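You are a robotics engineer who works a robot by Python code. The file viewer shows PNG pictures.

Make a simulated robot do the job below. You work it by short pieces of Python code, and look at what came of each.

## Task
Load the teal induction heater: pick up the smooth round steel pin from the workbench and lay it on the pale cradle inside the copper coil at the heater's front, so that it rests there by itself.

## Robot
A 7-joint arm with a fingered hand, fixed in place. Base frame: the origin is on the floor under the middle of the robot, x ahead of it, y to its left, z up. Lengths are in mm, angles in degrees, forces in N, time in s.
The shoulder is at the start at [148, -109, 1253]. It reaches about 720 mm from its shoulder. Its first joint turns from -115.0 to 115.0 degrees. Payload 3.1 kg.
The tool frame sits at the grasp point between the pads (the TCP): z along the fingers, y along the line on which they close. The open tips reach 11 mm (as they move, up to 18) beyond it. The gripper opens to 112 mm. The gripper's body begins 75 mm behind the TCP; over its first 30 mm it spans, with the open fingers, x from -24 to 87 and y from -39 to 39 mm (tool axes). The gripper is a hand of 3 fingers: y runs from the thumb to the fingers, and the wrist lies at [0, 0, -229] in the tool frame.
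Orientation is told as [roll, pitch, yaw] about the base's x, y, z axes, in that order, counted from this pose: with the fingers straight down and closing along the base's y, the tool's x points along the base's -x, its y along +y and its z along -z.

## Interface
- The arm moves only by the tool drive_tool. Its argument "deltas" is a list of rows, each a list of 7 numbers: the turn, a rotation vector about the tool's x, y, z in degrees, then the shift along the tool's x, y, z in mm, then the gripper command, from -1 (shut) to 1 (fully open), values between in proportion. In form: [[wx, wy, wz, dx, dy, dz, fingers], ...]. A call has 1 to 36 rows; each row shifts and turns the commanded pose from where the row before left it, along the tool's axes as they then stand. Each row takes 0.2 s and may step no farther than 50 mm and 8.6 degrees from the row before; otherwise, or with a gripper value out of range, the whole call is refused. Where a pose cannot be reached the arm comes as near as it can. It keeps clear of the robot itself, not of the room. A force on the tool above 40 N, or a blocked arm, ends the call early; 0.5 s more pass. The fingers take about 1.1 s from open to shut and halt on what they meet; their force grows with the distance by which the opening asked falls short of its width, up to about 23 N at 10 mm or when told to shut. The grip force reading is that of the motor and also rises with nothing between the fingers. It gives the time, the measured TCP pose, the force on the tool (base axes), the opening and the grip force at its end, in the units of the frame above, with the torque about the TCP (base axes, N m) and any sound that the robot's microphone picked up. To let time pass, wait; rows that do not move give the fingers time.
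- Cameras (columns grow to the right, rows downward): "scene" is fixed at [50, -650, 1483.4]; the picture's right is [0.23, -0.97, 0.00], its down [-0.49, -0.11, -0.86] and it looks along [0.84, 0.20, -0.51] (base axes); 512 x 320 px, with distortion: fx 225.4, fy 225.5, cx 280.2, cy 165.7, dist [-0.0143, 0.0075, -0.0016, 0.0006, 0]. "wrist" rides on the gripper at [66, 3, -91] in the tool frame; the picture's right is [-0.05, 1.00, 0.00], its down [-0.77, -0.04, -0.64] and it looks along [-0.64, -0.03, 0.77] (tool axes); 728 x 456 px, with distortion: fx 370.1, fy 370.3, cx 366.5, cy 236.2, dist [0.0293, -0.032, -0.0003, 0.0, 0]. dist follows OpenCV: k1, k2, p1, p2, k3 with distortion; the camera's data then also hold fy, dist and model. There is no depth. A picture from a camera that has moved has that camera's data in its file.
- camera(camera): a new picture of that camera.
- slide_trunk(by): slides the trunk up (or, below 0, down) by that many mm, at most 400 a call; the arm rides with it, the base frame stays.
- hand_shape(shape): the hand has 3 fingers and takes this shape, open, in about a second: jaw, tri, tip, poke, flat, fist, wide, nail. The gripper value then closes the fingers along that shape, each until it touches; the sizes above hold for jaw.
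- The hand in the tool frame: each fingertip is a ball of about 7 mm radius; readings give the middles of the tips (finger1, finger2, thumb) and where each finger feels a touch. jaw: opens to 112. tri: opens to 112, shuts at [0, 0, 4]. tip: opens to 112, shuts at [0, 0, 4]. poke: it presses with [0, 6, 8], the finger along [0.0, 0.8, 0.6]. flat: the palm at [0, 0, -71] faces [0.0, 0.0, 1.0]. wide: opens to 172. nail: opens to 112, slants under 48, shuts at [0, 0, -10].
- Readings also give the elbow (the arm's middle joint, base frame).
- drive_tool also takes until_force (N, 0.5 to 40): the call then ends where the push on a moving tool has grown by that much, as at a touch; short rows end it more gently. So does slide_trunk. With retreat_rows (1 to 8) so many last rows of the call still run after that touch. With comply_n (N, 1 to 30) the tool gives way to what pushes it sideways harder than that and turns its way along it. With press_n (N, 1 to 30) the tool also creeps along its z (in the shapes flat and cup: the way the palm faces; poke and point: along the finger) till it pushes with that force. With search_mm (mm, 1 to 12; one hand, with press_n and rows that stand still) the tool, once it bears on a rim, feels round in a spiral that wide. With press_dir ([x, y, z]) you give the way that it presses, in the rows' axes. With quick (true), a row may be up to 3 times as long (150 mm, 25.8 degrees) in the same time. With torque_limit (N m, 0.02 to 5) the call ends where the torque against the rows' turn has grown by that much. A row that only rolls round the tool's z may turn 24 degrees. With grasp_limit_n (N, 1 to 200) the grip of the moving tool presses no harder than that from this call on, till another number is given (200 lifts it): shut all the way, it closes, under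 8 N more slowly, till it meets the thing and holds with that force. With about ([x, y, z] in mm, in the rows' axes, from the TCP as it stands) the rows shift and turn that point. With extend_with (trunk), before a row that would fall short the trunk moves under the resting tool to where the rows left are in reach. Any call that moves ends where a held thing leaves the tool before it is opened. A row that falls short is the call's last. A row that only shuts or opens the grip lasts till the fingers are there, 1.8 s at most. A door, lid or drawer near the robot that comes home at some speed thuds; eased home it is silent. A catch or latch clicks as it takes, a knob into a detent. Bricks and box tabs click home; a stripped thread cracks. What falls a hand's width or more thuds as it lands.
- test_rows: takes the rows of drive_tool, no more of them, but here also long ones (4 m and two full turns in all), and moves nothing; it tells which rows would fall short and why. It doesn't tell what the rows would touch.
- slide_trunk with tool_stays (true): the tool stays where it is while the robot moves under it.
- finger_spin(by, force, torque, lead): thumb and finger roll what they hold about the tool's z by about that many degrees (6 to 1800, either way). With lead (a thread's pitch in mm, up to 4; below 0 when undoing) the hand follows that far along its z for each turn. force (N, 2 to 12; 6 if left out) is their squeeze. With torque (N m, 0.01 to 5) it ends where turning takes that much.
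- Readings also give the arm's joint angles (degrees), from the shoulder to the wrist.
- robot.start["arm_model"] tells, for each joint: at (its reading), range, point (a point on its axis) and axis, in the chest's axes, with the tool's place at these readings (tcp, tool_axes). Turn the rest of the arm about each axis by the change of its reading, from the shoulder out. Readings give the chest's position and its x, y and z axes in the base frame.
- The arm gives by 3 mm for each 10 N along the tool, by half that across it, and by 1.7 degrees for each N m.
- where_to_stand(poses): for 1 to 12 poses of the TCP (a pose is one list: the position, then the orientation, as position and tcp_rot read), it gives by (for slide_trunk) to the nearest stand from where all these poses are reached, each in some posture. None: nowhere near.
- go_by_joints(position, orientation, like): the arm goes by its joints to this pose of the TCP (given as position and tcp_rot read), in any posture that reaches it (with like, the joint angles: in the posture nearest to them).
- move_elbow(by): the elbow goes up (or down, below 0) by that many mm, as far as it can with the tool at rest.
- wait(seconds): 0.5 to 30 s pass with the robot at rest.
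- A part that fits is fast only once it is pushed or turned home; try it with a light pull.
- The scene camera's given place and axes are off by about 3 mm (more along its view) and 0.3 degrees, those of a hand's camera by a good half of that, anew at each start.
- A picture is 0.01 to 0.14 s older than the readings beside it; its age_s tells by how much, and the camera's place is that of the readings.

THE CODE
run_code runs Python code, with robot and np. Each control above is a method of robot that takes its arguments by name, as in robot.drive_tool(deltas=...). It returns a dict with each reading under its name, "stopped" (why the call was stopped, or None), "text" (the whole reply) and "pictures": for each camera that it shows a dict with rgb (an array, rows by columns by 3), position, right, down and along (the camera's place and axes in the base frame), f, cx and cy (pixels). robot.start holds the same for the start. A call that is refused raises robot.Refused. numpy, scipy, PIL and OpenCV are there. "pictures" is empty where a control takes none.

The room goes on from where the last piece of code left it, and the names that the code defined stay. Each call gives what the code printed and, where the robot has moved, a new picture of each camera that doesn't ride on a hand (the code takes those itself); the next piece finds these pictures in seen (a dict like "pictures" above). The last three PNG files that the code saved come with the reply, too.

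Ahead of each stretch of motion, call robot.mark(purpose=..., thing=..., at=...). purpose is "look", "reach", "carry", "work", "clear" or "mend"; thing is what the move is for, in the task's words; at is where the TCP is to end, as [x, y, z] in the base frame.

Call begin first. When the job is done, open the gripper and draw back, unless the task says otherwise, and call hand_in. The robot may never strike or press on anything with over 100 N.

Request:
begin()

```text
The code runs in /workdir/runs/start0.
time: 0.0
position: [467.2, -197.1, 1212.2]
tcp_rot: [0.1, 0.0, 0.0]
ft_force: [0.1, 0.0, 0.4]
moment: [-0.03, 0.03, -0.04]
opening: 112.1
grip_force: 0.1
shape: jaw
fingertips: [[10.7, 61.7, 5.0], [-9.8, 61.7, 5.1], [0.0, -63.1, 4.0]]
joint angles: [50.9, -35.6, 17.8, 91.8, 0.0, 70.4, -105.3]
elbow: [246.1, -135.4, 1490.2]
trunk travel left (down, up): [-850.0, 140.0]
chest position: [3.1, -0.3, 1273.9]
chest axes: [[1.0, -0.0002, -0.0012], [0.0002, 1.0, 0.0003], [0.0012, -0.0003, 1.0]]
at 0 s; pictures: scene
```

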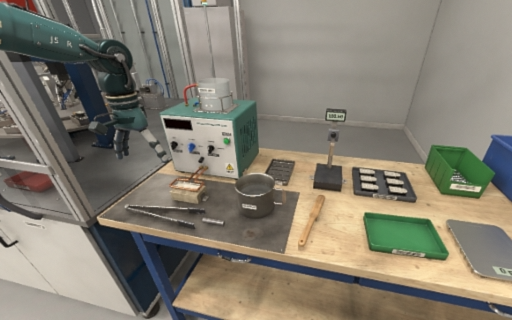

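```python
import numpy as np, cv2
from PIL import Image
print({k:v for k,v in robot.start.items() if k not in ('pictures','text')})
s=robot.camera(camera='scene'); w=robot.camera(camera='wrist')
S=s['pictures']['scene']; W=w['pictures']['wrist']
for P in (S,W): print({k:v for k,v in P.items() if k!='rgb'})
Image.fromarray(S['rgb']).crop((90,90,330,270)).resize((1440,1080),Image.BICUBIC).save('s.png')
Image.fromarray(W['rgb']).resize((1456,912),Image.BICUBIC).save('w.png')
```

```text
{'stopped': None, 'time': 0.0, 'position': [467.2, -197.1, 1212.2], 'tcp_rot': [0.1, 0.0, 0.0], 'ft_force': [0.1, 0.0, 0.4], 'moment': [-0.03, 0.03, -0.04], 'opening': 112.1, 'grip_force': 0.1, 'shape': 'jaw', 'fingertips': [[10.7, 61.7, 5.0], [-9.8, 61.7, 5.1], [0.0, -63.1, 4.0]], 'joint angles': [50.9, -35.6, 17.8, 91.8, 0.0, 70.4, -105.3], 'elbow': [246.1, -135.4, 1490.2], 'trunk travel left (down, up)': [-850.0, 140.0], 'chest position': [3.1, -0.3, 1273.9], 'chest axes': [[1.0, -0.0002, -0.0012], [0.0002, 1.0, 0.0003], [0.0012, -0.0003, 1.0]], 'arm_model': {'at': [50.93, -35.57, 17.82, 91.82, -0.01, 70.35, -105.32], 'range': [[-112.0, 112.0], [-135.0, 135.0], [-18.0, 155.0], [2.0, 147.0], [-164.0, 164.0], [-115.0, 115.0], [-172.0, 172.0]], 'point': [[58.6, 0.4, -99.8], [146.8, -108.3, -19.7], [146.8, -108.2, 0.3], [246.7, -135.7, 214.4], [323.6, -156.8, 221.5], [463.9, -195.3, 169.8], [464.0, -195.4, 99.8]], 'axis': [[0.0012, -0.0003, -1.0], [0.0012, -0.0003, -1.0], [0.2648, 0.9643, 0.0], [0.2648, 0.9643, 0.0], [0.9086, -0.2495, -0.3351], [0.2647, 0.9643, -0.0002], [0.0011, -0.0005, -1.0]], 'slides': [False, False, False, False, False, False, False], 'tcp': [464.2, -195.4, -58.9], 'tool_axes': [[-1.0, 0.0005, -0.0011], [0.0005, 1.0, -0.0005], [0.0011, -0.0005, -1.0]]}}
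{'position': array([  50. , -650. , 1483.4]), 'right': array([ 0.226 , -0.9741,  0.    ]), 'down': array([-0.4927, -0.1143, -0.8627]), 'along': array([ 0.8403,  0.195 , -0.5058]), 'f': 225.4, 'cx': 280.2, 'cy': 165.7, 'fy': 225.5, 'dist': array([-0.0143,  0.0075, -0.0016,  0.0006,  0.    ]), 'model': 'radial', 'age_s': 0.06}
{'position': array([ 399.3, -193.1, 1303.6]), 'right': array([4.870e-02, 9.988e-01, 2.000e-04]), 'down': array([ 0.7728, -0.0378,  0.6335]), 'along': array([ 0.6328, -0.0307, -0.7738]), 'f': 370.1, 'cx': 366.5, 'cy': 236.2, 'fy': 370.3, 'dist': array([ 0.0293, -0.032 , -0.0003,  0.    ,  0.    ]), 'model': 'radial', 'age_s': 0.043}
at 0 s; pictures: s.png, w.png
```

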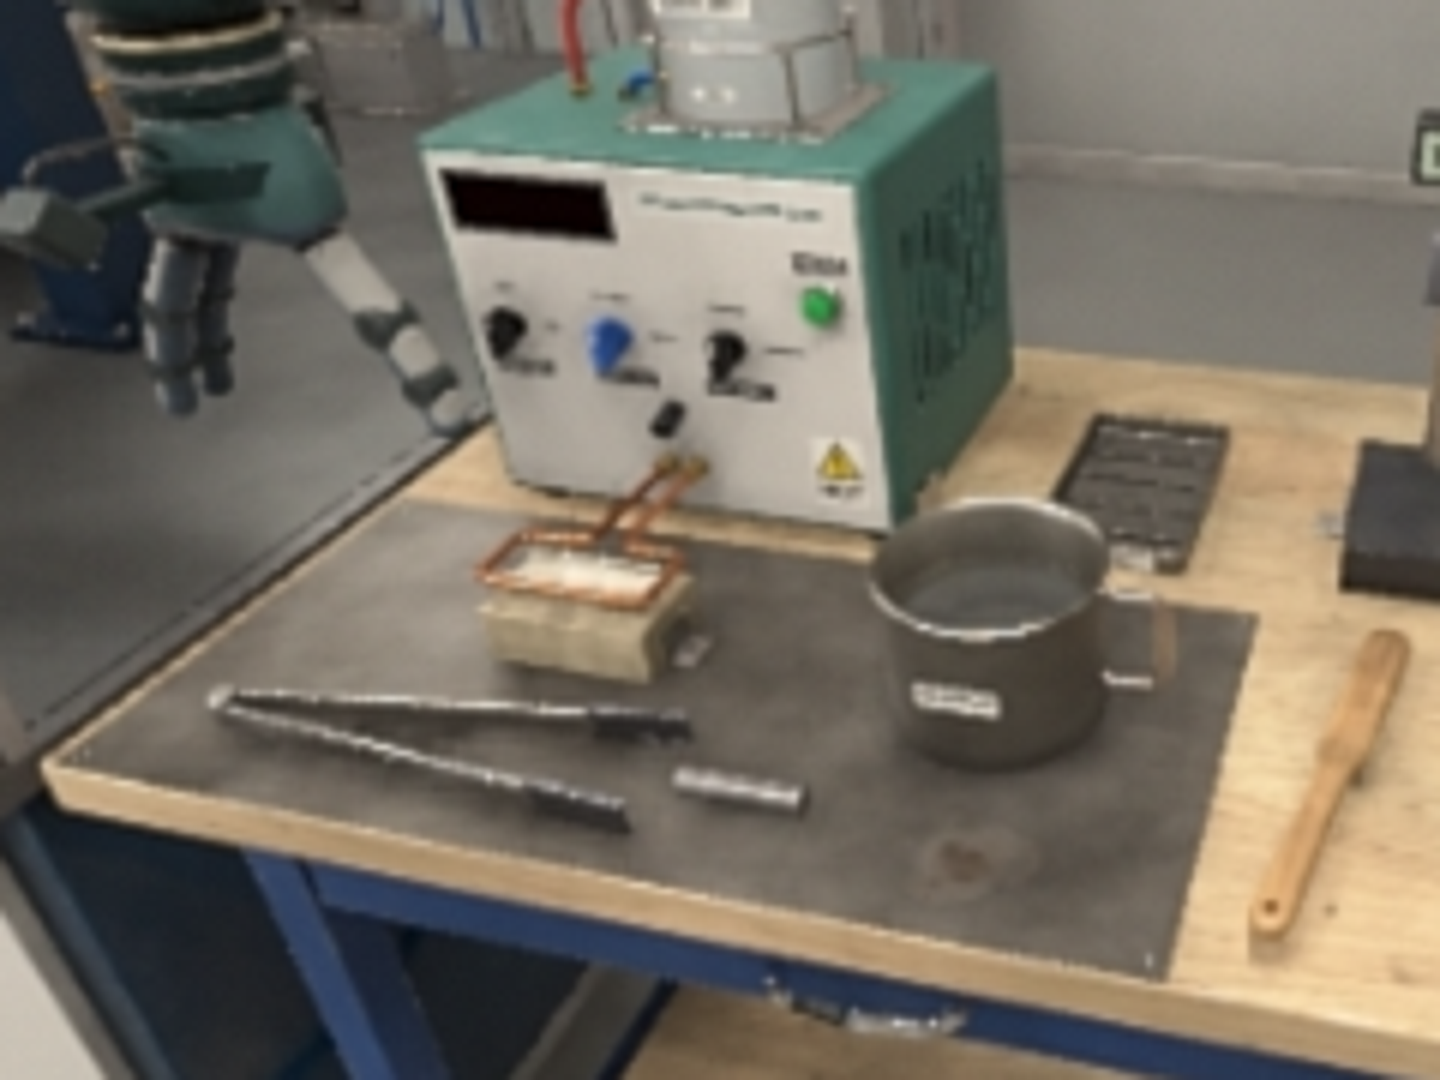

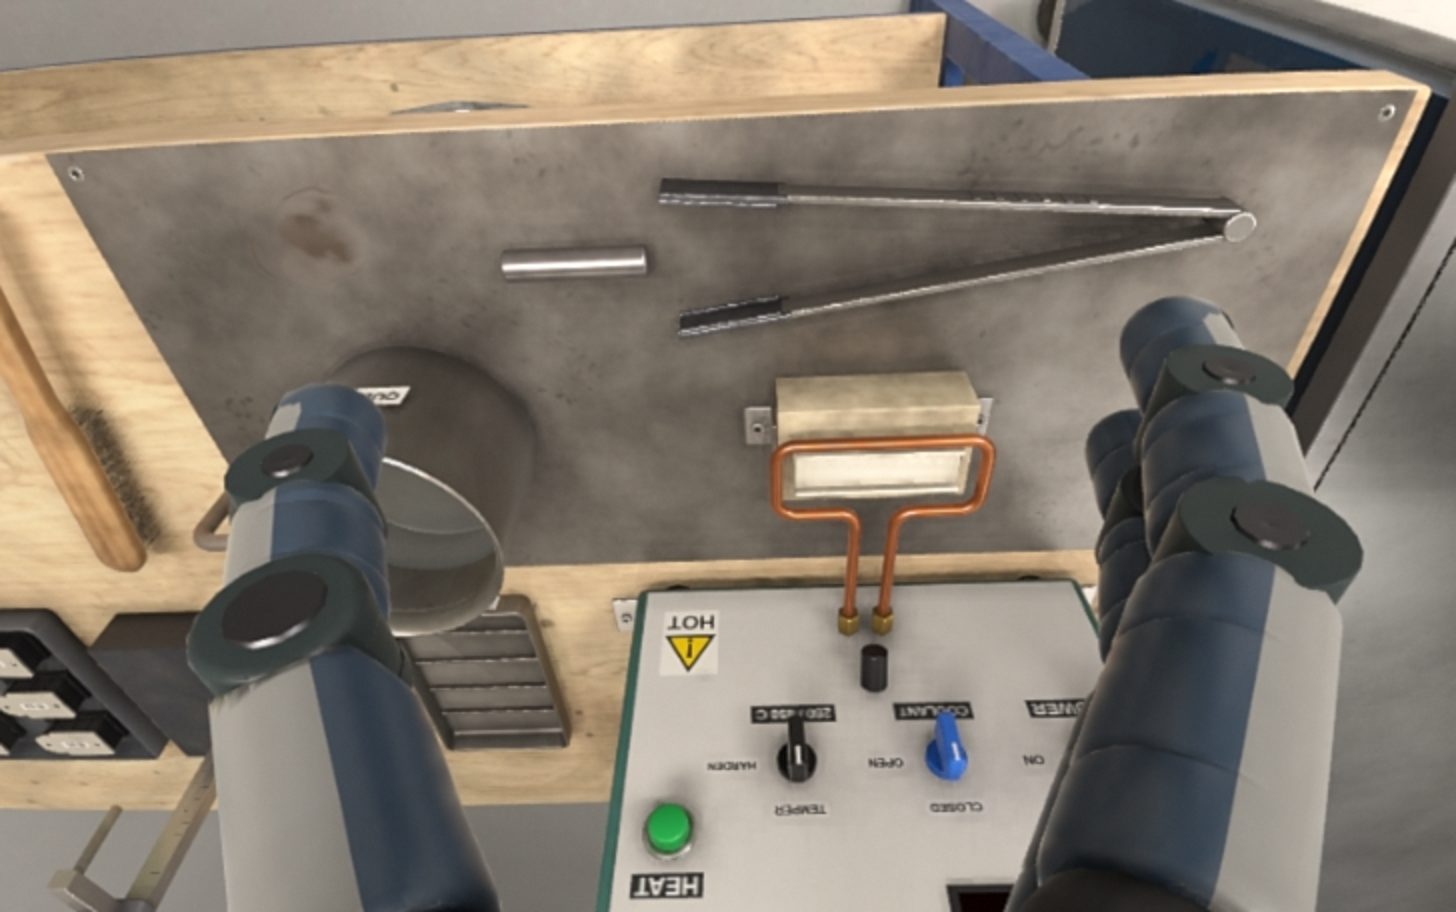

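```python
def ray(P,u,v):
    K=np.array([[P['f'],0,P['cx']],[0,P['fy'],P['cy']],[0,0,1]])
    x,y=cv2.undistortPoints(np.array([[[u,v]]],float),K,np.array(P['dist'],float))[0,0]
    d=x*P['right']+y*P['down']+P['along']; return np.array(P['position'],float),d/np.linalg.norm(d)
def tri(*obs):
    A=np.zeros((3,3));b=np.zeros(3);rs=[]
    for P,u,v in obs:
        o,d=ray(P,u,v);M=np.eye(3)-np.outer(d,d);A+=M;b+=M@o;rs.append((o,M))
    X=np.linalg.solve(A,b); return X.round(1),[round(float(np.linalg.norm(M@(X-o))),1) for o,M in rs]
def onz(P,u,v,z):
    o,d=ray(P,u,v); return (o+d*(z-o[2])/d[2]).round(1)
def proj(P,X):
    X=np.atleast_2d(np.array(X,float))-P['position']
    C=np.stack([X@P['right'],X@P['down'],X@P['along']],1)
    K=np.array([[P['f'],0,P['cx']],[0,P['fy'],P['cy']],[0,0,1]])
    return cv2.projectPoints(C,np.zeros(3),np.zeros(3),K,np.array(P['dist'],float))[0][:,0]
def sc(x,y): return (S,90+(x+.5)/6-.5,90+(y+.5)/6-.5)
def wc(x,y): return (W,(x+.5)/2-.5,(y+.5)/2-.5)
for n,a,b in [('pinR',(803,798),(503,266)),('pinL',(676,778),(647,260)),('hinge',(220,697),(1239,226)),('screwL',(84,753),(1387,111)),('screwR',(1149,961),(75,174)),
 ('green',(820,307),(669,828)),('warn',(838,463),(690,652)),('coil near L',(480,574),(990,441)),('coil near R',(646,605),(778,446)),('coil far R',(682,558),(778,512)),('coil far L',(522,534),(978,507)),('nut',(696,467),(849,624)),('brick base R',(650,683),(777,378)),('tongs1',(628,820),(661,191)),('tongs2',(690,728),(680,325))]:
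    print(n,tri(sc(*a),wc(*b)))
Image.fromarray(W['rgb']).crop((360,170,520,280)).resize((1440,990),Image.BICUBIC).save('w.png')
Image.fromarray(S['rgb']).crop((160,165,220,210)).resize((1200,900),Image.BICUBIC).save('s.png')
```

```text
pinR (array([ 563.8, -327.7,  917.3]), [0.7, 0.7])
pinL (array([ 562.7, -247.9,  917.7]), [0.4, 0.4])
hinge (array([555.6,  62.4, 924.8]), [2.2, 2.2])
screwL (array([508.1, 127.8, 905.6]), [0.6, 0.6])
screwR (array([ 508.2, -545.7,  903.5]), [1.3, 1.3])
green (array([ 813.4, -249.2, 1109.3]), [1.3, 1.3])
warn (array([ 820. , -243.8,  984.1]), [0.3, 0.3])
coil near L (array([657.2, -61. , 968.7]), [0.1, 0.1])
coil near R (array([ 659.5, -179.9,  962.3]), [0.1, 0.1])
coil far R (array([ 705.6, -180.7,  968.1]), [0.2, 0.2])
coil far L (array([705.2, -60.1, 969.8]), [0.7, 0.7])
nut (array([ 811.6, -132.6,  970.6]), [0.2, 0.2])
brick base R (array([ 648.5, -177.8,  906.4]), [0.2, 0.2])
tongs1 (array([ 527.6, -236.7,  915.1]), [0.1, 0.1])
tongs2 (array([ 603.1, -234. ,  917.9]), [0.2, 0.2])
at 0 s; pictures: w.png, s.png
```

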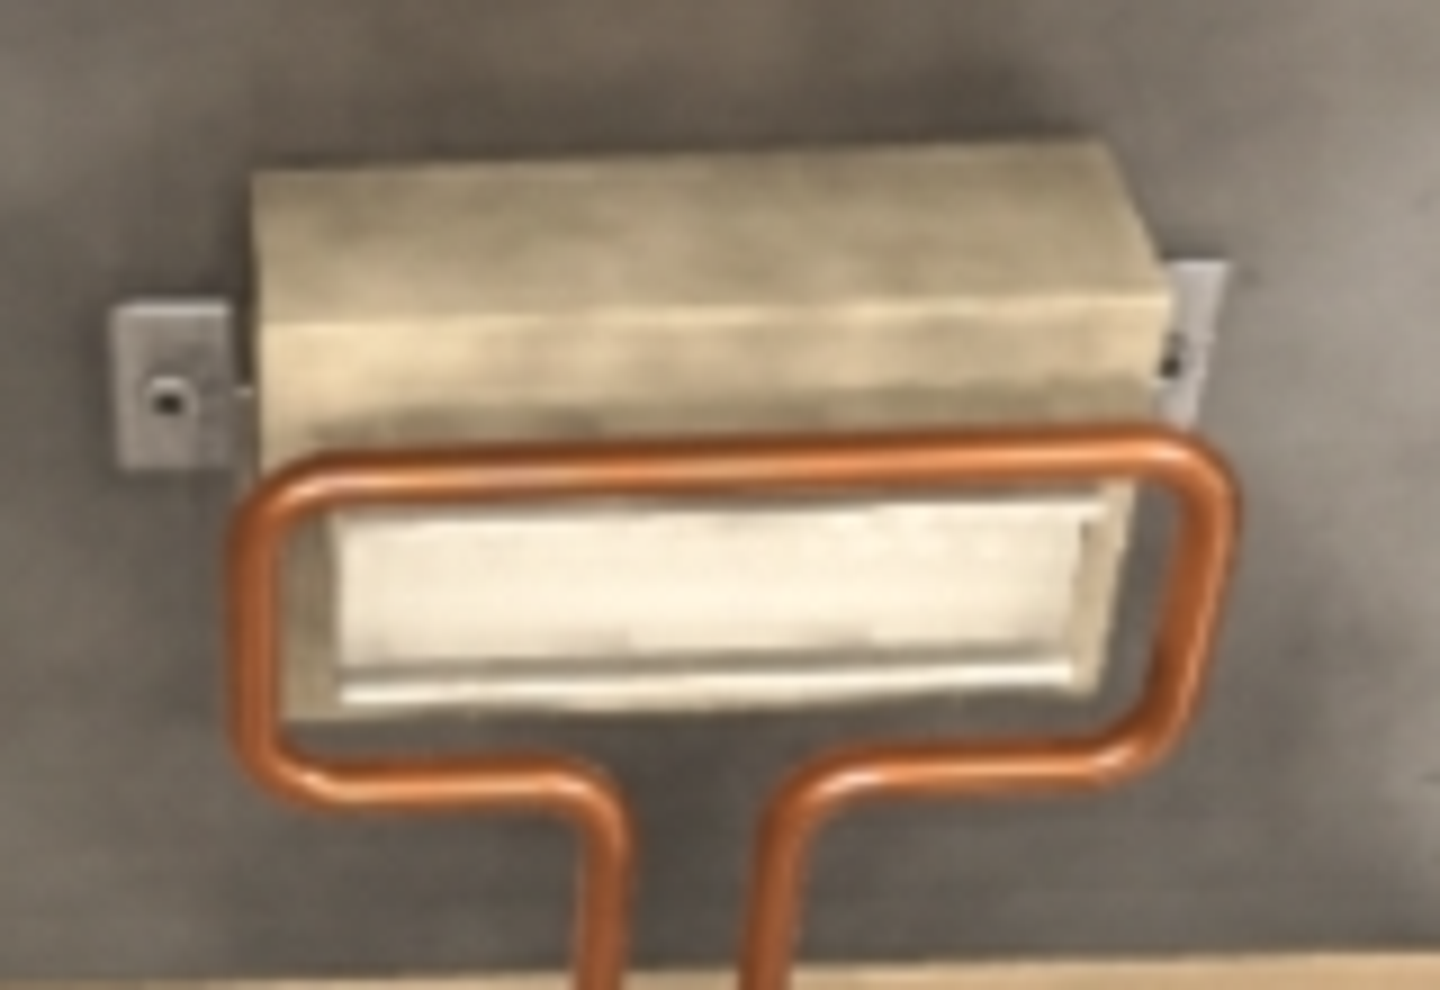

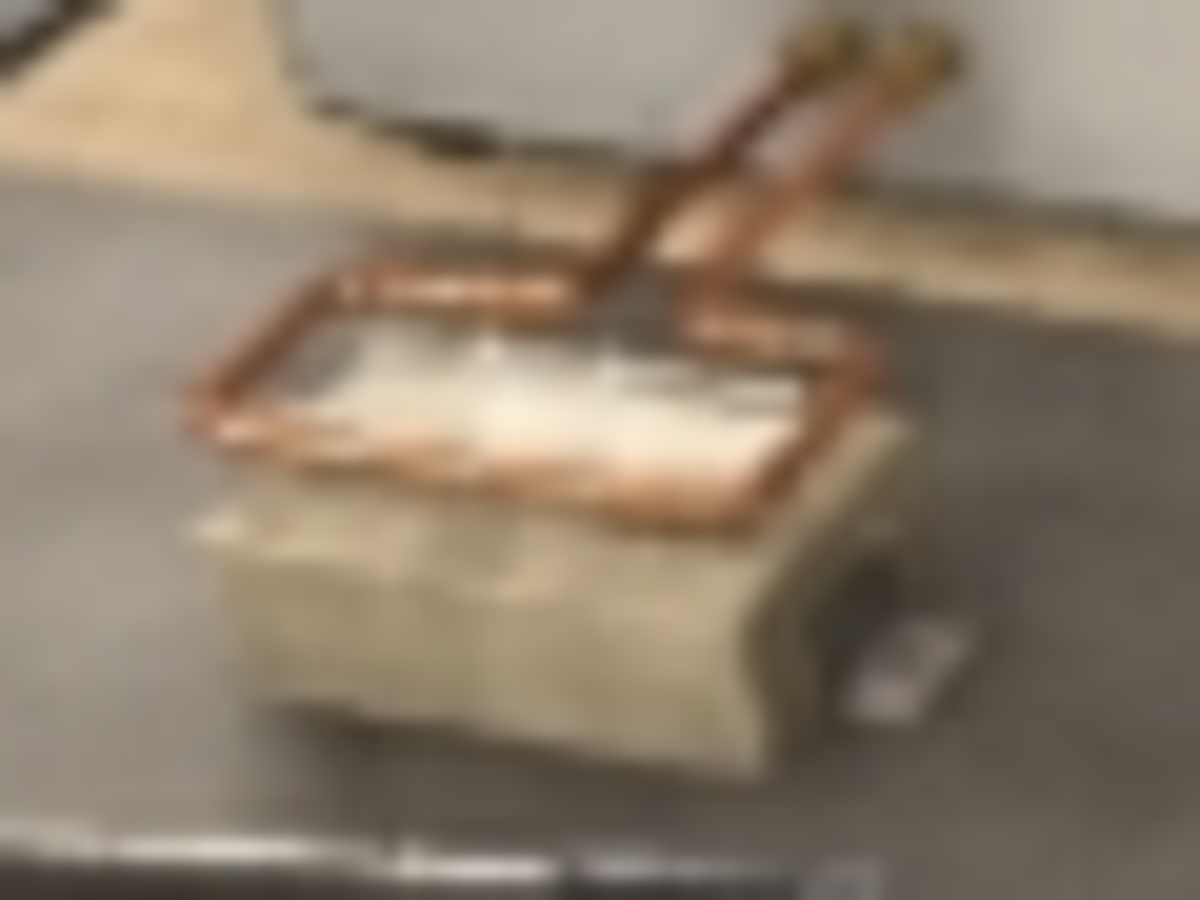

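```python
def wz(x,y): return (W,360+(x+.5)/9-.5,170+(y+.5)/9-.5)
def sz(x,y): return (S,160+(x+.5)/20-.5,165+(y+.5)/20-.5)
for n,a,b in [('brick top near R',(755,600),(262,325)),('brick top near L',(195,528),(1170,290)),('brick top far R',(910,420),(275,722)),('brick bot R',(765,778),(252,175)),('brick bot L',(245,700),(1103,142)),('cradle far R',(805,380),(340,702)),('cradle far L',(375,320),(1072,680))]:
    print(n,tri(sz(*a),wz(*b)))
for z in (965,968,971):
    print(z,[onz(*wz(*p),z) for p in [(720,468),(450,787),(980,765),(255,630),(1195,600),(605,900),(775,900)]])
for z in (950,955,960):
    print(z,[onz(*wz(*p),z) for p in [(335,520),(1100,497),(342,692),(1072,672)]])
for z in (911,914,917): print([onz(*wc(*p),z) for p in [(503,252),(503,281),(646,246),(646,275)]])
Image.fromarray(W['rgb']).crop((240,105,340,155)).resize((1400,700),Image.BICUBIC).save('w.png')
print(robot.where_to_stand(poses=[[563,-288,914,0,0,-90],[682,-120,965,0,0,-90],[682,-120,1060,0,0,-90],[563,-288,1050,0,0,-90]]))
print(robot.where_to_stand(poses=[[563,-288,914,0,0,0],[682,-120,965,0,0,0]]))
```

```text
brick top near R (array([ 649.8, -180.3,  946.7]), [3.0, 3.0])
brick top near L (array([643.7, -64.5, 951.4]), [0.1, 0.1])
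brick top far R (array([ 716.5, -178. ,  945.4]), [0.1, 0.1])
brick bot R (array([ 647.3, -178.5,  907.9]), [0.7, 0.7])
brick bot L (array([649.2, -60.2, 904.7]), [1.5, 1.5])
cradle far R (array([ 694.8, -170.6,  967.8]), [1.2, 1.2])
cradle far L (array([695. , -73.5, 967.7]), [0.6, 0.6])
965 [array([ 658.7, -122. ,  965. ]), array([ 712.1, -154.9,  965. ]), array([711.5, -82.7, 965. ]), array([ 682.6, -181.3,  965. ]), array([683.5, -58.4, 965. ]), array([ 734.8, -132.4,  965. ]), array([ 736. , -108.4,  965. ])]
968 [array([ 656.4, -122.6,  968. ]), array([ 709.3, -155.2,  968. ]), array([708.7, -83.7, 968. ]), array([ 680.1, -181.4,  968. ]), array([681. , -59.5, 968. ]), array([ 731.9, -133. ,  968. ]), array([ 733. , -109.2,  968. ])]
971 [array([ 654.1, -123.3,  971. ]), array([ 706.5, -155.6,  971. ]), array([705.9, -84.7, 971. ]), array([ 677.6, -181.5,  971. ]), array([678.5, -60.7, 971. ]), array([ 728.9, -133.5,  971. ]), array([ 730. , -109.9,  971. ])]
950 [array([ 676.4, -169.8,  950. ]), array([677.5, -67.9, 950. ]), array([ 707.1, -168.8,  950. ]), array([708.3, -67.3, 950. ])]
955 [array([ 672.5, -170.2,  955. ]), array([673.6, -69.7, 955. ]), array([ 702.7, -169.1,  955. ]), array([704., -69., 955.])]
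960 [array([ 668.6, -170.5,  960. ]), array([669.7, -71.5, 960. ]), array([ 698.4, -169.5,  960. ]), array([699.6, -70.8, 960. ])]
[array([ 557.8, -327.4,  911. ]), array([ 574.5, -331.6,  911. ]), array([ 558. , -248.7,  911. ]), array([ 574.7, -250.7,  911. ])]
[array([ 556.6, -326.4,  914. ]), array([ 573.2, -330.6,  914. ]), array([ 556.8, -248.2,  914. ]), array([ 573.3, -250.3,  914. ])]
[array([ 555.3, -325.4,  917. ]), array([ 571.8, -329.5,  917. ]), array([ 555.6, -247.8,  917. ]), array([ 572. , -249.9,  917. ])]
{'stopped': None, 'text': 'by: None', 'by': None, 'pictures': {}}
{'stopped': None, 'text': 'by: None', 'by': None, 'pictures': {}}
at 0 s; pictures: scene, w.png
```

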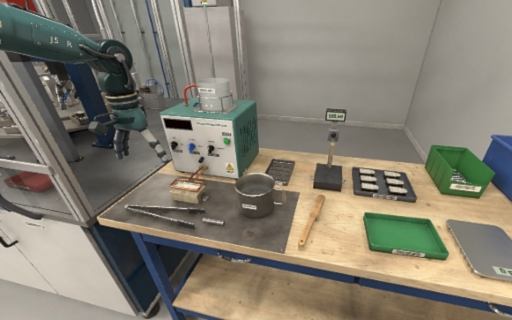

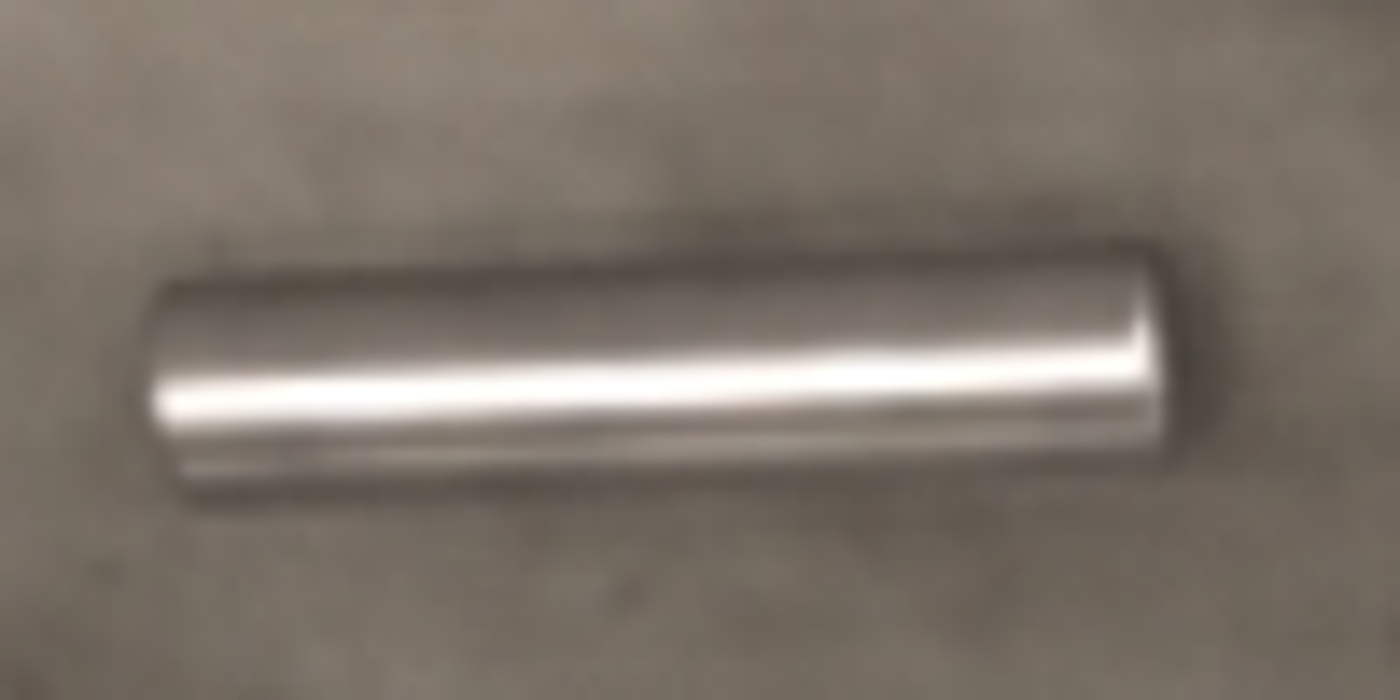

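```python
from scipy.spatial.transform import Rotation as Rot
R0=np.diag([-1.,1,-1])
def Rof(rpy): return Rot.from_euler('xyz',rpy,degrees=True).as_matrix()@R0
def rpyof(R): return Rot.from_matrix(R@R0.T).as_euler('xyz',degrees=True)
def Rl(lean,yaw=-90): return Rot.from_euler('y',-lean,degrees=True).as_matrix()@Rof([0,0,yaw])
print(Rl(10).round(2),rpyof(Rl(10)))
for name,p in [('pin',[564,-289,916]),('cradle',[683,-120,968]),('over',[683,-120,1020])]:
    for lean in (0,3,5,8,10,15,20):
        print(name,lean,[robot.where_to_stand(poses=[p+list(map(float,rpyof(Rl(lean,y))))])['by'] for y in (-90,90,0)])
```

```text
[[-0.    0.98  0.17]
 [ 1.    0.    0.  ]
 [-0.    0.17 -0.98]] [ 10.   0. -90.]
pin 0 [-100.0, -100.0, -100.0]
pin 3 [-100.0, -100.0, -100.0]
pin 5 [-100.0, -100.0, -100.0]
pin 8 [-100.0, -100.0, -100.0]
pin 10 [-100.0, -100.0, -100.0]
pin 15 [-100.0, -100.0, -100.0]
pin 20 [-100.0, -100.0, -100.0]
cradle 0 [None, None, None]
cradle 3 [None, None, None]
cradle 5 [None, None, None]
cradle 8 [None, None, None]
cradle 10 [None, None, None]
cradle 15 [None, None, None]
cradle 20 [-100.0, -100.0, -100.0]
over 0 [None, None, None]
over 3 [None, None, None]
over 5 [None, None, None]
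over 8 [None, None, None]
over 10 [None, None, None]
over 15 [None, None, None]
over 20 [0.0, 0.0, 0.0]
at 0 s; pictures: scene
```

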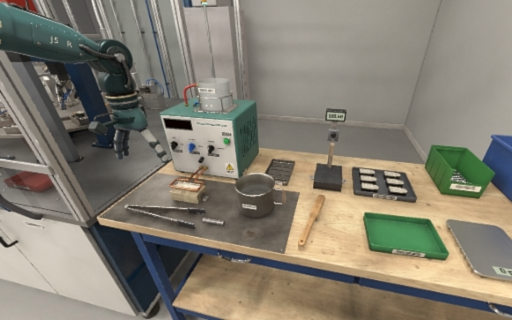

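```python
from scipy.optimize import least_squares
AM=robot.start['arm_model']
def fk(q,chest=np.array([3.1,-0.3,1273.9])):
    R=np.eye(3);t=np.zeros(3);pts=[]
    for i in range(7):
        p=np.array(AM['point'][i]);a=np.array(AM['axis'][i]);a=a/np.linalg.norm(a)
        pts.append(R@p+t+chest)
        Ri=Rot.from_rotvec(a*np.radians(q[i]-AM['at'][i])).as_matrix()
        t=R@(p-Ri@p)+t;R=R@Ri
    return R@np.array(AM['tcp'])+t+chest,R@np.array(AM['tool_axes']).T,pts
for q4 in (2,10,20,30,40,50,60):
    q=list(AM['at']);q[3]=q4;p,R,pts=fk(q);print(q4,np.linalg.norm(pts[5]-pts[2]).round(1))
def rows_to(p0,Ra,p1,Rb,g0,g1,n):
    rv=Rot.from_matrix(Ra.T@Rb).as_rotvec(degrees=True)/n
    rows=[];R=Ra.copy();d=(np.array(p1,float)-np.array(p0,float))/n
    for i in range(n):
        rows.append(list(map(float,rv))+list(map(float,R.T@d))+[float(g0+(g1-g0)*(i+1)/n)])
        R=R@Rot.from_rotvec(rv,degrees=True).as_matrix()
    return rows
p0=np.array(robot.start['position']);Ra=Rof(robot.start['tcp_rot'])
for lean in (0,8,12,15,18,20,25):
    rows=rows_to(p0,Ra,[564,-289,1000],Rl(lean),1,0,12)+rows_to([564,-289,1000],Rl(lean),[683,-120,1020],Rl(lean),0,0,6)+rows_to([683,-120,1020],Rl(lean),[683,-120,968],Rl(lean),0,0,3)
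    print(lean,robot.test_rows(deltas=rows)['text'])
```

```text
2 463.7
10 466.7
20 467.2
30 464.2
40 457.6
50 447.6
60 434.1
0 would fall short: row 17, 18, 20 (row 17: the arm can't take that pose from this posture; short by 31.0 mm and 0.0 degrees; no clear posture reaches the last pose from here; it does with the tool turned by [0.0, -15.0, 0.0] degrees about the base axes; with extend_with the robot looks for a place from which the rows are in reach)
fingertips at the last pose, as now bent (base frame): [[743.0, -109.0, 963.0], [743.0, -129.0, 964.0], [618.0, -119.0, 965.0]]
8 every row is in reach
fingertips at the last pose, as now bent (base frame): [[744.0, -109.0, 972.0], [744.0, -129.0, 972.0], [620.0, -119.0, 956.0]]
12 every row is in reach
fingertips at the last pose, as now bent (base frame): [[743.0, -109.0, 977.0], [743.0, -129.0, 977.0], [621.0, -119.0, 952.0]]
15 every row is in reach
fingertips at the last pose, as now bent (base frame): [[742.0, -109.0, 980.0], [742.0, -129.0, 980.0], [621.0, -119.0, 949.0]]
18 every row is in reach
fingertips at the last pose, as now bent (base frame): [[742.0, -109.0, 983.0], [742.0, -129.0, 983.0], [623.0, -119.0, 946.0]]
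20 every row is in reach
fingertips at the last pose, as now bent (base frame): [[742.0, -109.0, 985.0], [742.0, -129.0, 985.0], [624.0, -119.0, 943.0]]
25 every row is in reach
fingertips at the last pose, as now bent (base frame): [[740.0, -109.0, 991.0], [740.0, -129.0, 991.0], [626.0, -119.0, 939.0]]
at 0 s; pictures: scene
```

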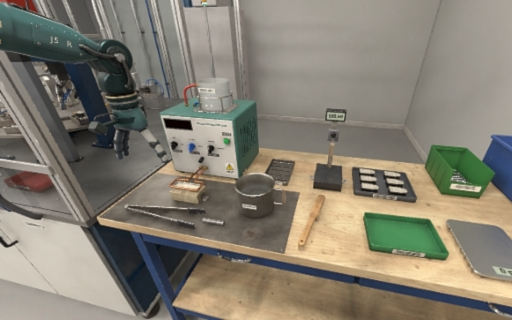

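```python
def G(w): return 2*w/112-1
def smooth(p0,Ra,p1,Rb,g0,g1,n):
    s=np.linspace(0,1,n+1);s=0.5*(s+(3*s**2-2*s**3))
    rv=Rot.from_matrix(Ra.T@Rb).as_rotvec(degrees=True);d=np.array(p1,float)-np.array(p0,float)
    rows=[];R=Ra.copy()
    for i in range(n):
        ds=s[i+1]-s[i]
        rows.append(list(map(float,rv*ds))+list(map(float,R.T@d*ds))+[float(g0+(g1-g0)*s[i+1])])
        R=R@Rot.from_rotvec(rv*ds,degrees=True).as_matrix()
    return rows
RT=Rl(12,0); print(RT.round(3),rpyof(RT))
print('pot near edge',onz(*wc(410,348),905),onz(*wc(535,440),905))
hover=np.array([549.,-288.5,990.])
rows=smooth(p0,Ra,hover,RT,1,G(98),8)
t=robot.test_rows(deltas=rows+rows_to(hover,RT,[563,-288.5,924],RT,G(98),G(98),3));print(t['text'])
if 'every row' in t['text']:
    robot.mark(purpose='reach',thing='steel pin',at=hover.tolist())
    r=robot.drive_tool(deltas=rows);print(r['text'])
    W1=robot.camera(camera='wrist')['pictures']['wrist']
    Image.fromarray(W1['rgb']).resize((1456,912),Image.BICUBIC).save('w.png')
    print({k:v for k,v in W1.items() if k!='rgb'})
```

```text
[[-0.978  0.     0.208]
 [ 0.     1.     0.   ]
 [-0.208  0.    -0.978]] [  0. -12.   0.]
pot near edge [ 617.6 -400.8  905. ] [ 690.3 -340.4  905. ]
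every row is in reach
fingertips at the last pose, as now bent (base frame): [[553.0, -226.0, 918.0], [572.0, -226.0, 922.0], [562.0, -351.0, 922.0]]
time: 2.7
position: [550.5, -286.3, 990.6]
tcp_rot: [0.0, -12.0, -0.1]
ft_force: [-0.3, -0.3, 0.0]
moment: [0.01, 0.0, -0.02]
opening: 95.8
grip_force: 0.1
shape: jaw
fingertips: [[9.5, 54.3, 3.3], [-10.9, 54.4, 4.6], [-0.2, -56.5, 4.4]]
joint angles: [53.8, -28.0, 60.2, 77.6, 9.9, 31.8, -123.7]
elbow: [342.9, -206.5, 1359.6]
joints allow a turn about the tool's z of: [310.0, -50.0]
trunk travel left (down, up): [-850.0, 140.0]
chest position: [1.4, -0.8, 1272.8]
chest axes: [[1.0, 0.0, -0.0015], [0.0, 1.0, 0.0008], [0.0015, -0.0008, 1.0]]
{'position': array([ 466.5, -283.9, 1066.3]), 'right': array([0.0454, 0.9989, 0.0098]), 'down': array([ 0.6236, -0.036 ,  0.7809]), 'along': array([ 0.7804, -0.0293, -0.6245]), 'f': 370.1, 'cx': 366.5, 'cy': 236.2, 'fy': 370.3, 'dist': array([ 0.0293, -0.032 , -0.0003,  0.    ,  0.    ]), 'model': 'radial', 'age_s': 0.045}
at 3 s; pictures: scene, w.png
```

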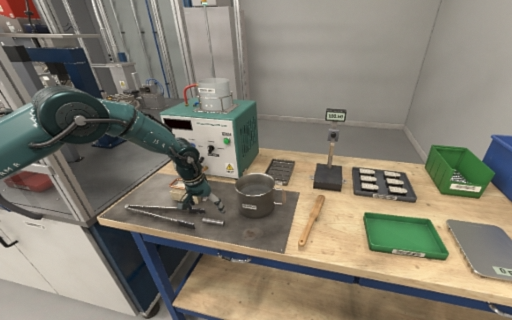

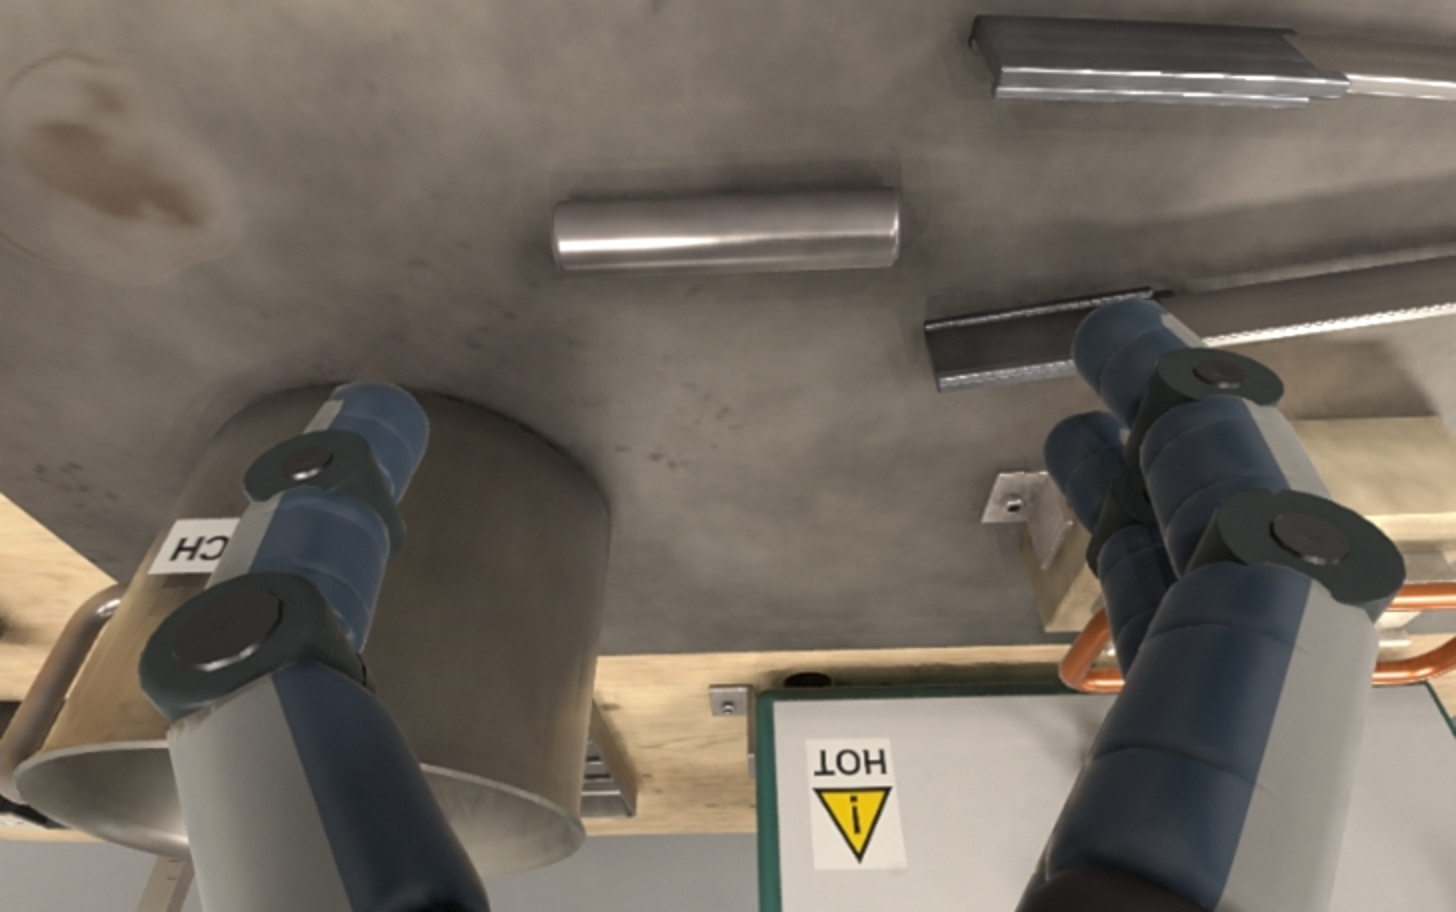

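```python
def w1(x,y): return (W1,(x+.5)/2-.5,(y+.5)/2-.5)
def cylpts(c,yaw,L=80,r=8):
    a=np.array([-np.sin(np.radians(yaw)),np.cos(np.radians(yaw)),0]);b=np.array([a[1],-a[0],0]);th=np.linspace(0,2*np.pi,40)
    return [np.array(c)+s*L/2*a+r*(np.outer(np.cos(th),b)+np.outer(np.sin(th),[0,0,1])) for s in(-1,1)]
def overlay(P,box,k,curves,name):
    im=np.array(Image.fromarray(P['rgb']).crop(box).resize(((box[2]-box[0])*k,(box[3]-box[1])*k),Image.BICUBIC))
    for c in curves:
        uv=(proj(P,c)-np.array(box[:2])+.5)*k-.5
        cv2.polylines(im,[np.round(uv*16).astype(np.int32)],False,(0,255,0),1,cv2.LINE_AA,4)
    Image.fromarray(im).save(name)
def wp(x,y): return (W,240+(x+.5)/14-.5,105+(y+.5)/14-.5)
print(tri(wp(165,395),w1(556,236)),tri(wp(1155,355),w1(898,227)))
print('bracket screw',tri(wz(167,402),w1(1012,505)))
print('warn',tri(wc(690,651),w1(857,815)))
print('heater bracket',tri(wc(626,617),w1(728,707)))
print('tongs',tri(wc(680,335),w1(940,390)),tri(wc(661,180),w1(975,16)))
for z in (911,913,915): print(z,onz(*w1(556,236),z),onz(*w1(898,227),z),onz(*wp(165,395),z),onz(*wp(1155,355),z))
# finger outline in tool frame
pt=np.array(r['position']);Rt=Rof(r['tcp_rot'])
def tool_on_x(P,u,v,x):
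    o,d=ray(P,u,v);o=Rt.T@(o-pt);d=Rt.T@d;return (o+d*(x-o[0])/d[0]).round(1)
for n,u,v,x in [('th DIP',310,462,9),('th PIP',228,628,11),('f DIP',1219,373,19),('f PIP',1310,538,21),('th tip',383,422,0),('f tip',1120,345,10),('th DIP out',245,478,8),('f DIP out',1283,385,18)]:
    print(n,tool_on_x(*w1(u,v),x))
print((proj(W1,[pt+Rt@np.array(f) for f in r['fingertips']])*2).round())
overlay(W1,(260,75,470,155),7,cylpts([564.5,-288.5,913],0),'w.png')
```

```text
(array([ 562.4, -326.8,  919. ]), [0.2, 0.2]) (array([ 563.2, -249.6,  919.4]), [0.7, 0.7])
bracket screw (array([ 685.3, -192.1,  910. ]), [0.6, 0.6])
warn (array([ 825.7, -244.2,  978.3]), [0.4, 0.4])
heater bracket (array([ 867.5, -303.5,  910.9]), [0.1, 0.1])
tongs (array([ 604.3, -234.4,  929.6]), [1.6, 1.6]) (array([ 526.3, -237.4,  904.8]), [0.8, 0.8])
911 [ 567.8 -329.4  911. ] [ 569.5 -248.   911. ] [ 565.7 -329.3  911. ] [ 566.1 -250.5  911. ]
913 [ 566.5 -328.8  913. ] [ 568.2 -248.4  913. ] [ 564.9 -328.6  913. ] [ 565.2 -250.2  913. ]
915 [ 565.2 -328.2  915. ] [ 566.9 -248.9  915. ] [ 564. -328.  915.] [ 564.4 -249.9  915. ]
th DIP [  9.  -55.  -16.2]
th PIP [ 11.  -49.5 -45. ]
f DIP [ 19.   55.5 -18.8]
f PIP [ 21.   48.1 -47.2]
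th tip [  0.  -56.6   5.4]
f tip [10.  55.7  3.4]
th DIP out [  8.  -63.2 -17.8]
f DIP out [ 18.   62.2 -20.2]
[[1109.  348.]
 [1072.  454.]
 [ 381.  426.]]
at 3 s; pictures: w.png
```

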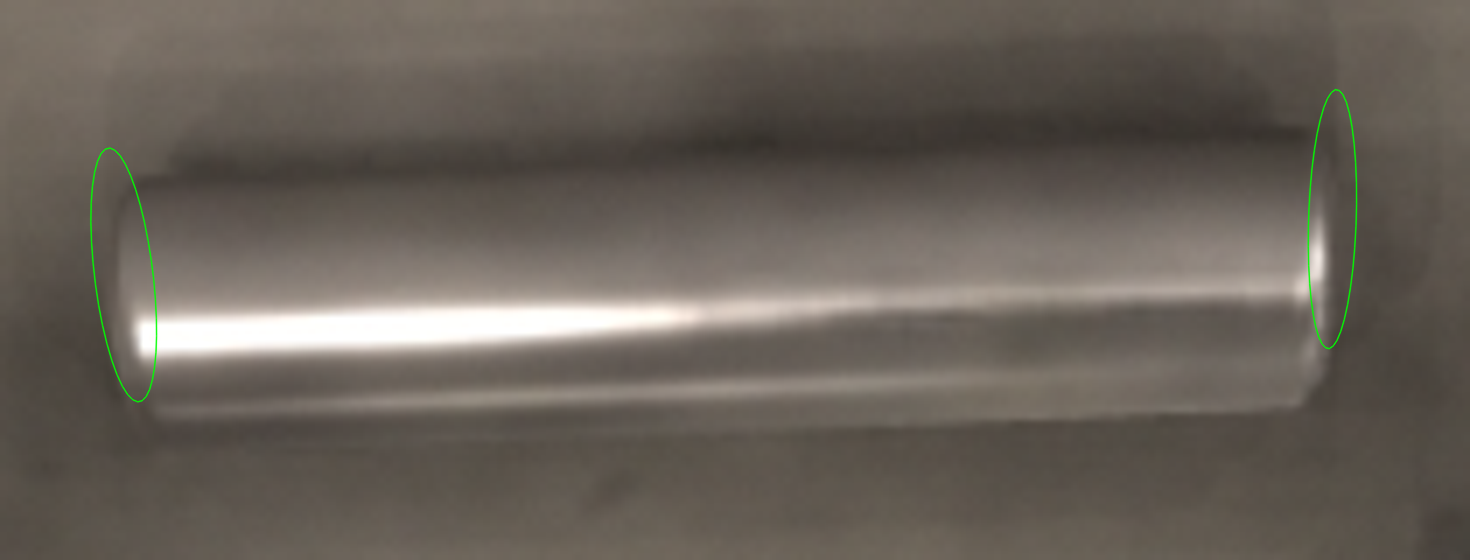

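```python
from scipy.ndimage import map_coordinates,gaussian_filter
def gray(P): return P['rgb'].astype(float).mean(2)
def samp(P,X):
    uv=proj(P,X);return map_coordinates(gray(P),[uv[:,1],uv[:,0]],order=1)
def patch(P,x0,x1,y0,y1,z,st=0.5):
    xs,ys=np.meshgrid(np.arange(x0,x1,st),np.arange(y0,y1,st),indexing='ij')
    a=samp(P,np.stack([xs.ravel(),ys.ravel(),np.full(xs.size,z)],1)).reshape(xs.shape)
    return gaussian_filter(a,2)-gaussian_filter(a,12)
for nm,b in [('stain',(535,580,-470,-405)),('spots',(590,660,-325,-270)),('spots2',(640,720,-300,-220)),('far edge',(740,790,-310,-215))]:
    best=[]
    for z in np.arange(895,920,1.):
        a=patch(W,*b,z)
        for dy in (-2,-1,0,1,2):
            c=patch(W1,b[0],b[1],b[2]+dy,b[3]+dy,z)
            best.append((round(np.corrcoef(a.ravel(),c.ravel())[0,1],3),z,dy))
    print(nm,sorted(best)[-3:])
def w1c(x,y): return (W1,260+(x+.5)/7-.5,75+(y+.5)/7-.5)
for z in (913,914,915,916):
    e=[onz(*w1c(*p),z) for p in [(150,181),(175,443),(1290,135),(1290,408)]]
    print(z,e)
    # axis from angular mid of the two silhouette lines
    for a,b in [((150,181),(175,443)),((1290,135),(1290,408))]:
        o,d1=ray(*w1c(*a));_,d2=ray(*w1c(*b));d=(d1+d2)/np.linalg.norm(d1+d2);X=o+d*(z-o[2])/d[2]
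        print('   ',X.round(1),round(2*np.linalg.norm(X-o)*np.sin(np.arccos(d1@d2)/2),1))
    print('   ends',onz(*w1c(118,270),z+4),onz(*w1c(1326,270),z+2))
```

```text
stain [(np.float64(0.287), np.float64(909.0), 2), (np.float64(0.29), np.float64(911.0), 2), (np.float64(0.292), np.float64(910.0), 2)]
spots [(np.float64(0.685), np.float64(911.0), -1), (np.float64(0.705), np.float64(909.0), -1), (np.float64(0.708), np.float64(910.0), -1)]
spots2 [(np.float64(0.886), np.float64(908.0), -1), (np.float64(0.89), np.float64(908.0), -2), (np.float64(0.895), np.float64(907.0), -1)]
far edge [(np.float64(0.854), np.float64(905.0), -1), (np.float64(0.858), np.float64(906.0), 0), (np.float64(0.871), np.float64(906.0), -1)]
913 [array([ 557.7, -325.2,  913. ]), array([ 577.8, -328.1,  913. ]), array([ 558.2, -251.9,  913. ]), array([ 579. , -249.4,  913. ])]
    [ 567.5 -326.6  913. ] 16.8
    [ 568.3 -250.7  913. ] 17.3
   ends [ 561.5 -327.7  917. ] [ 566.8 -248.8  915. ]
914 [array([ 557.1, -325. ,  914. ]), array([ 577.1, -327.8,  914. ]), array([ 557.6, -252.1,  914. ]), array([ 578.3, -249.7,  914. ])]
    [ 566.8 -326.3  914. ] 16.7
    [ 567.6 -250.9  914. ] 17.2
   ends [ 560.8 -327.4  918. ] [ 566.2 -249.   916. ]
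915 [array([ 556.5, -324.7,  915. ]), array([ 576.4, -327.5,  915. ]), array([ 557. , -252.3,  915. ]), array([ 577.6, -249.9,  915. ])]
    [ 566.2 -326.1  915. ] 16.6
    [ 567.  -251.1  915. ] 17.1
   ends [ 560.2 -327.1  919. ] [ 565.5 -249.3  917. ]
916 [array([ 555.9, -324.4,  916. ]), array([ 575.7, -327.2,  916. ]), array([ 556.4, -252.5,  916. ]), array([ 576.8, -250.1,  916. ])]
    [ 565.5 -325.8  916. ] 16.5
    [ 566.3 -251.4  916. ] 17.0
   ends [ 559.6 -326.8  920. ] [ 564.9 -249.5  918. ]
at 3 s; pictures: none, as the robot has not moved
```

```python
def cur(r): return np.array(r['position']),Rof(r['tcp_rot'])
tgt=np.array([564.5,-287.8,921.8])
pc,_=cur(r)
rows=smooth(pc,RT,tgt,RT,G(98),G(96),6)
robot.mark(purpose='reach',thing='steel pin',at=tgt.tolist())
r=robot.drive_tool(deltas=rows);print(r['text'])
W2=robot.camera(camera='wrist')['pictures']['wrist']
overlay(W2,(0,0,728,456),2,cylpts([566,-288.4,915],-0.5,77.5,8.2),'w.png')
overlay(W2,(170,130,600,270),3,cylpts([566,-288.4,915],-0.5,77.5,8.2),'w2.png')
```

```text
time: 4.4
position: [563.0, -288.4, 922.9]
tcp_rot: [0.1, -11.9, -0.1]
ft_force: [-0.3, 0.0, -0.1]
moment: [0.0, 0.03, 0.02]
opening: 95.5
grip_force: 0.0
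shape: jaw
fingertips: [[10.0, 53.4, 4.0], [-9.8, 53.8, 4.2], [-0.2, -56.6, 4.0]]
joint angles: [50.2, -23.7, 75.1, 65.4, 10.9, 29.3, -125.5]
elbow: [359.1, -213.4, 1303.1]
joints allow a turn about the tool's z of: [310.0, -50.0]
trunk travel left (down, up): [-850.0, 140.0]
chest position: [1.7, -0.8, 1272.8]
chest axes: [[1.0, 0.0, -0.0017], [0.0, 1.0, 0.0008], [0.0017, -0.0008, 1.0]]
at 4 s; pictures: scene, w.png, w2.png
```

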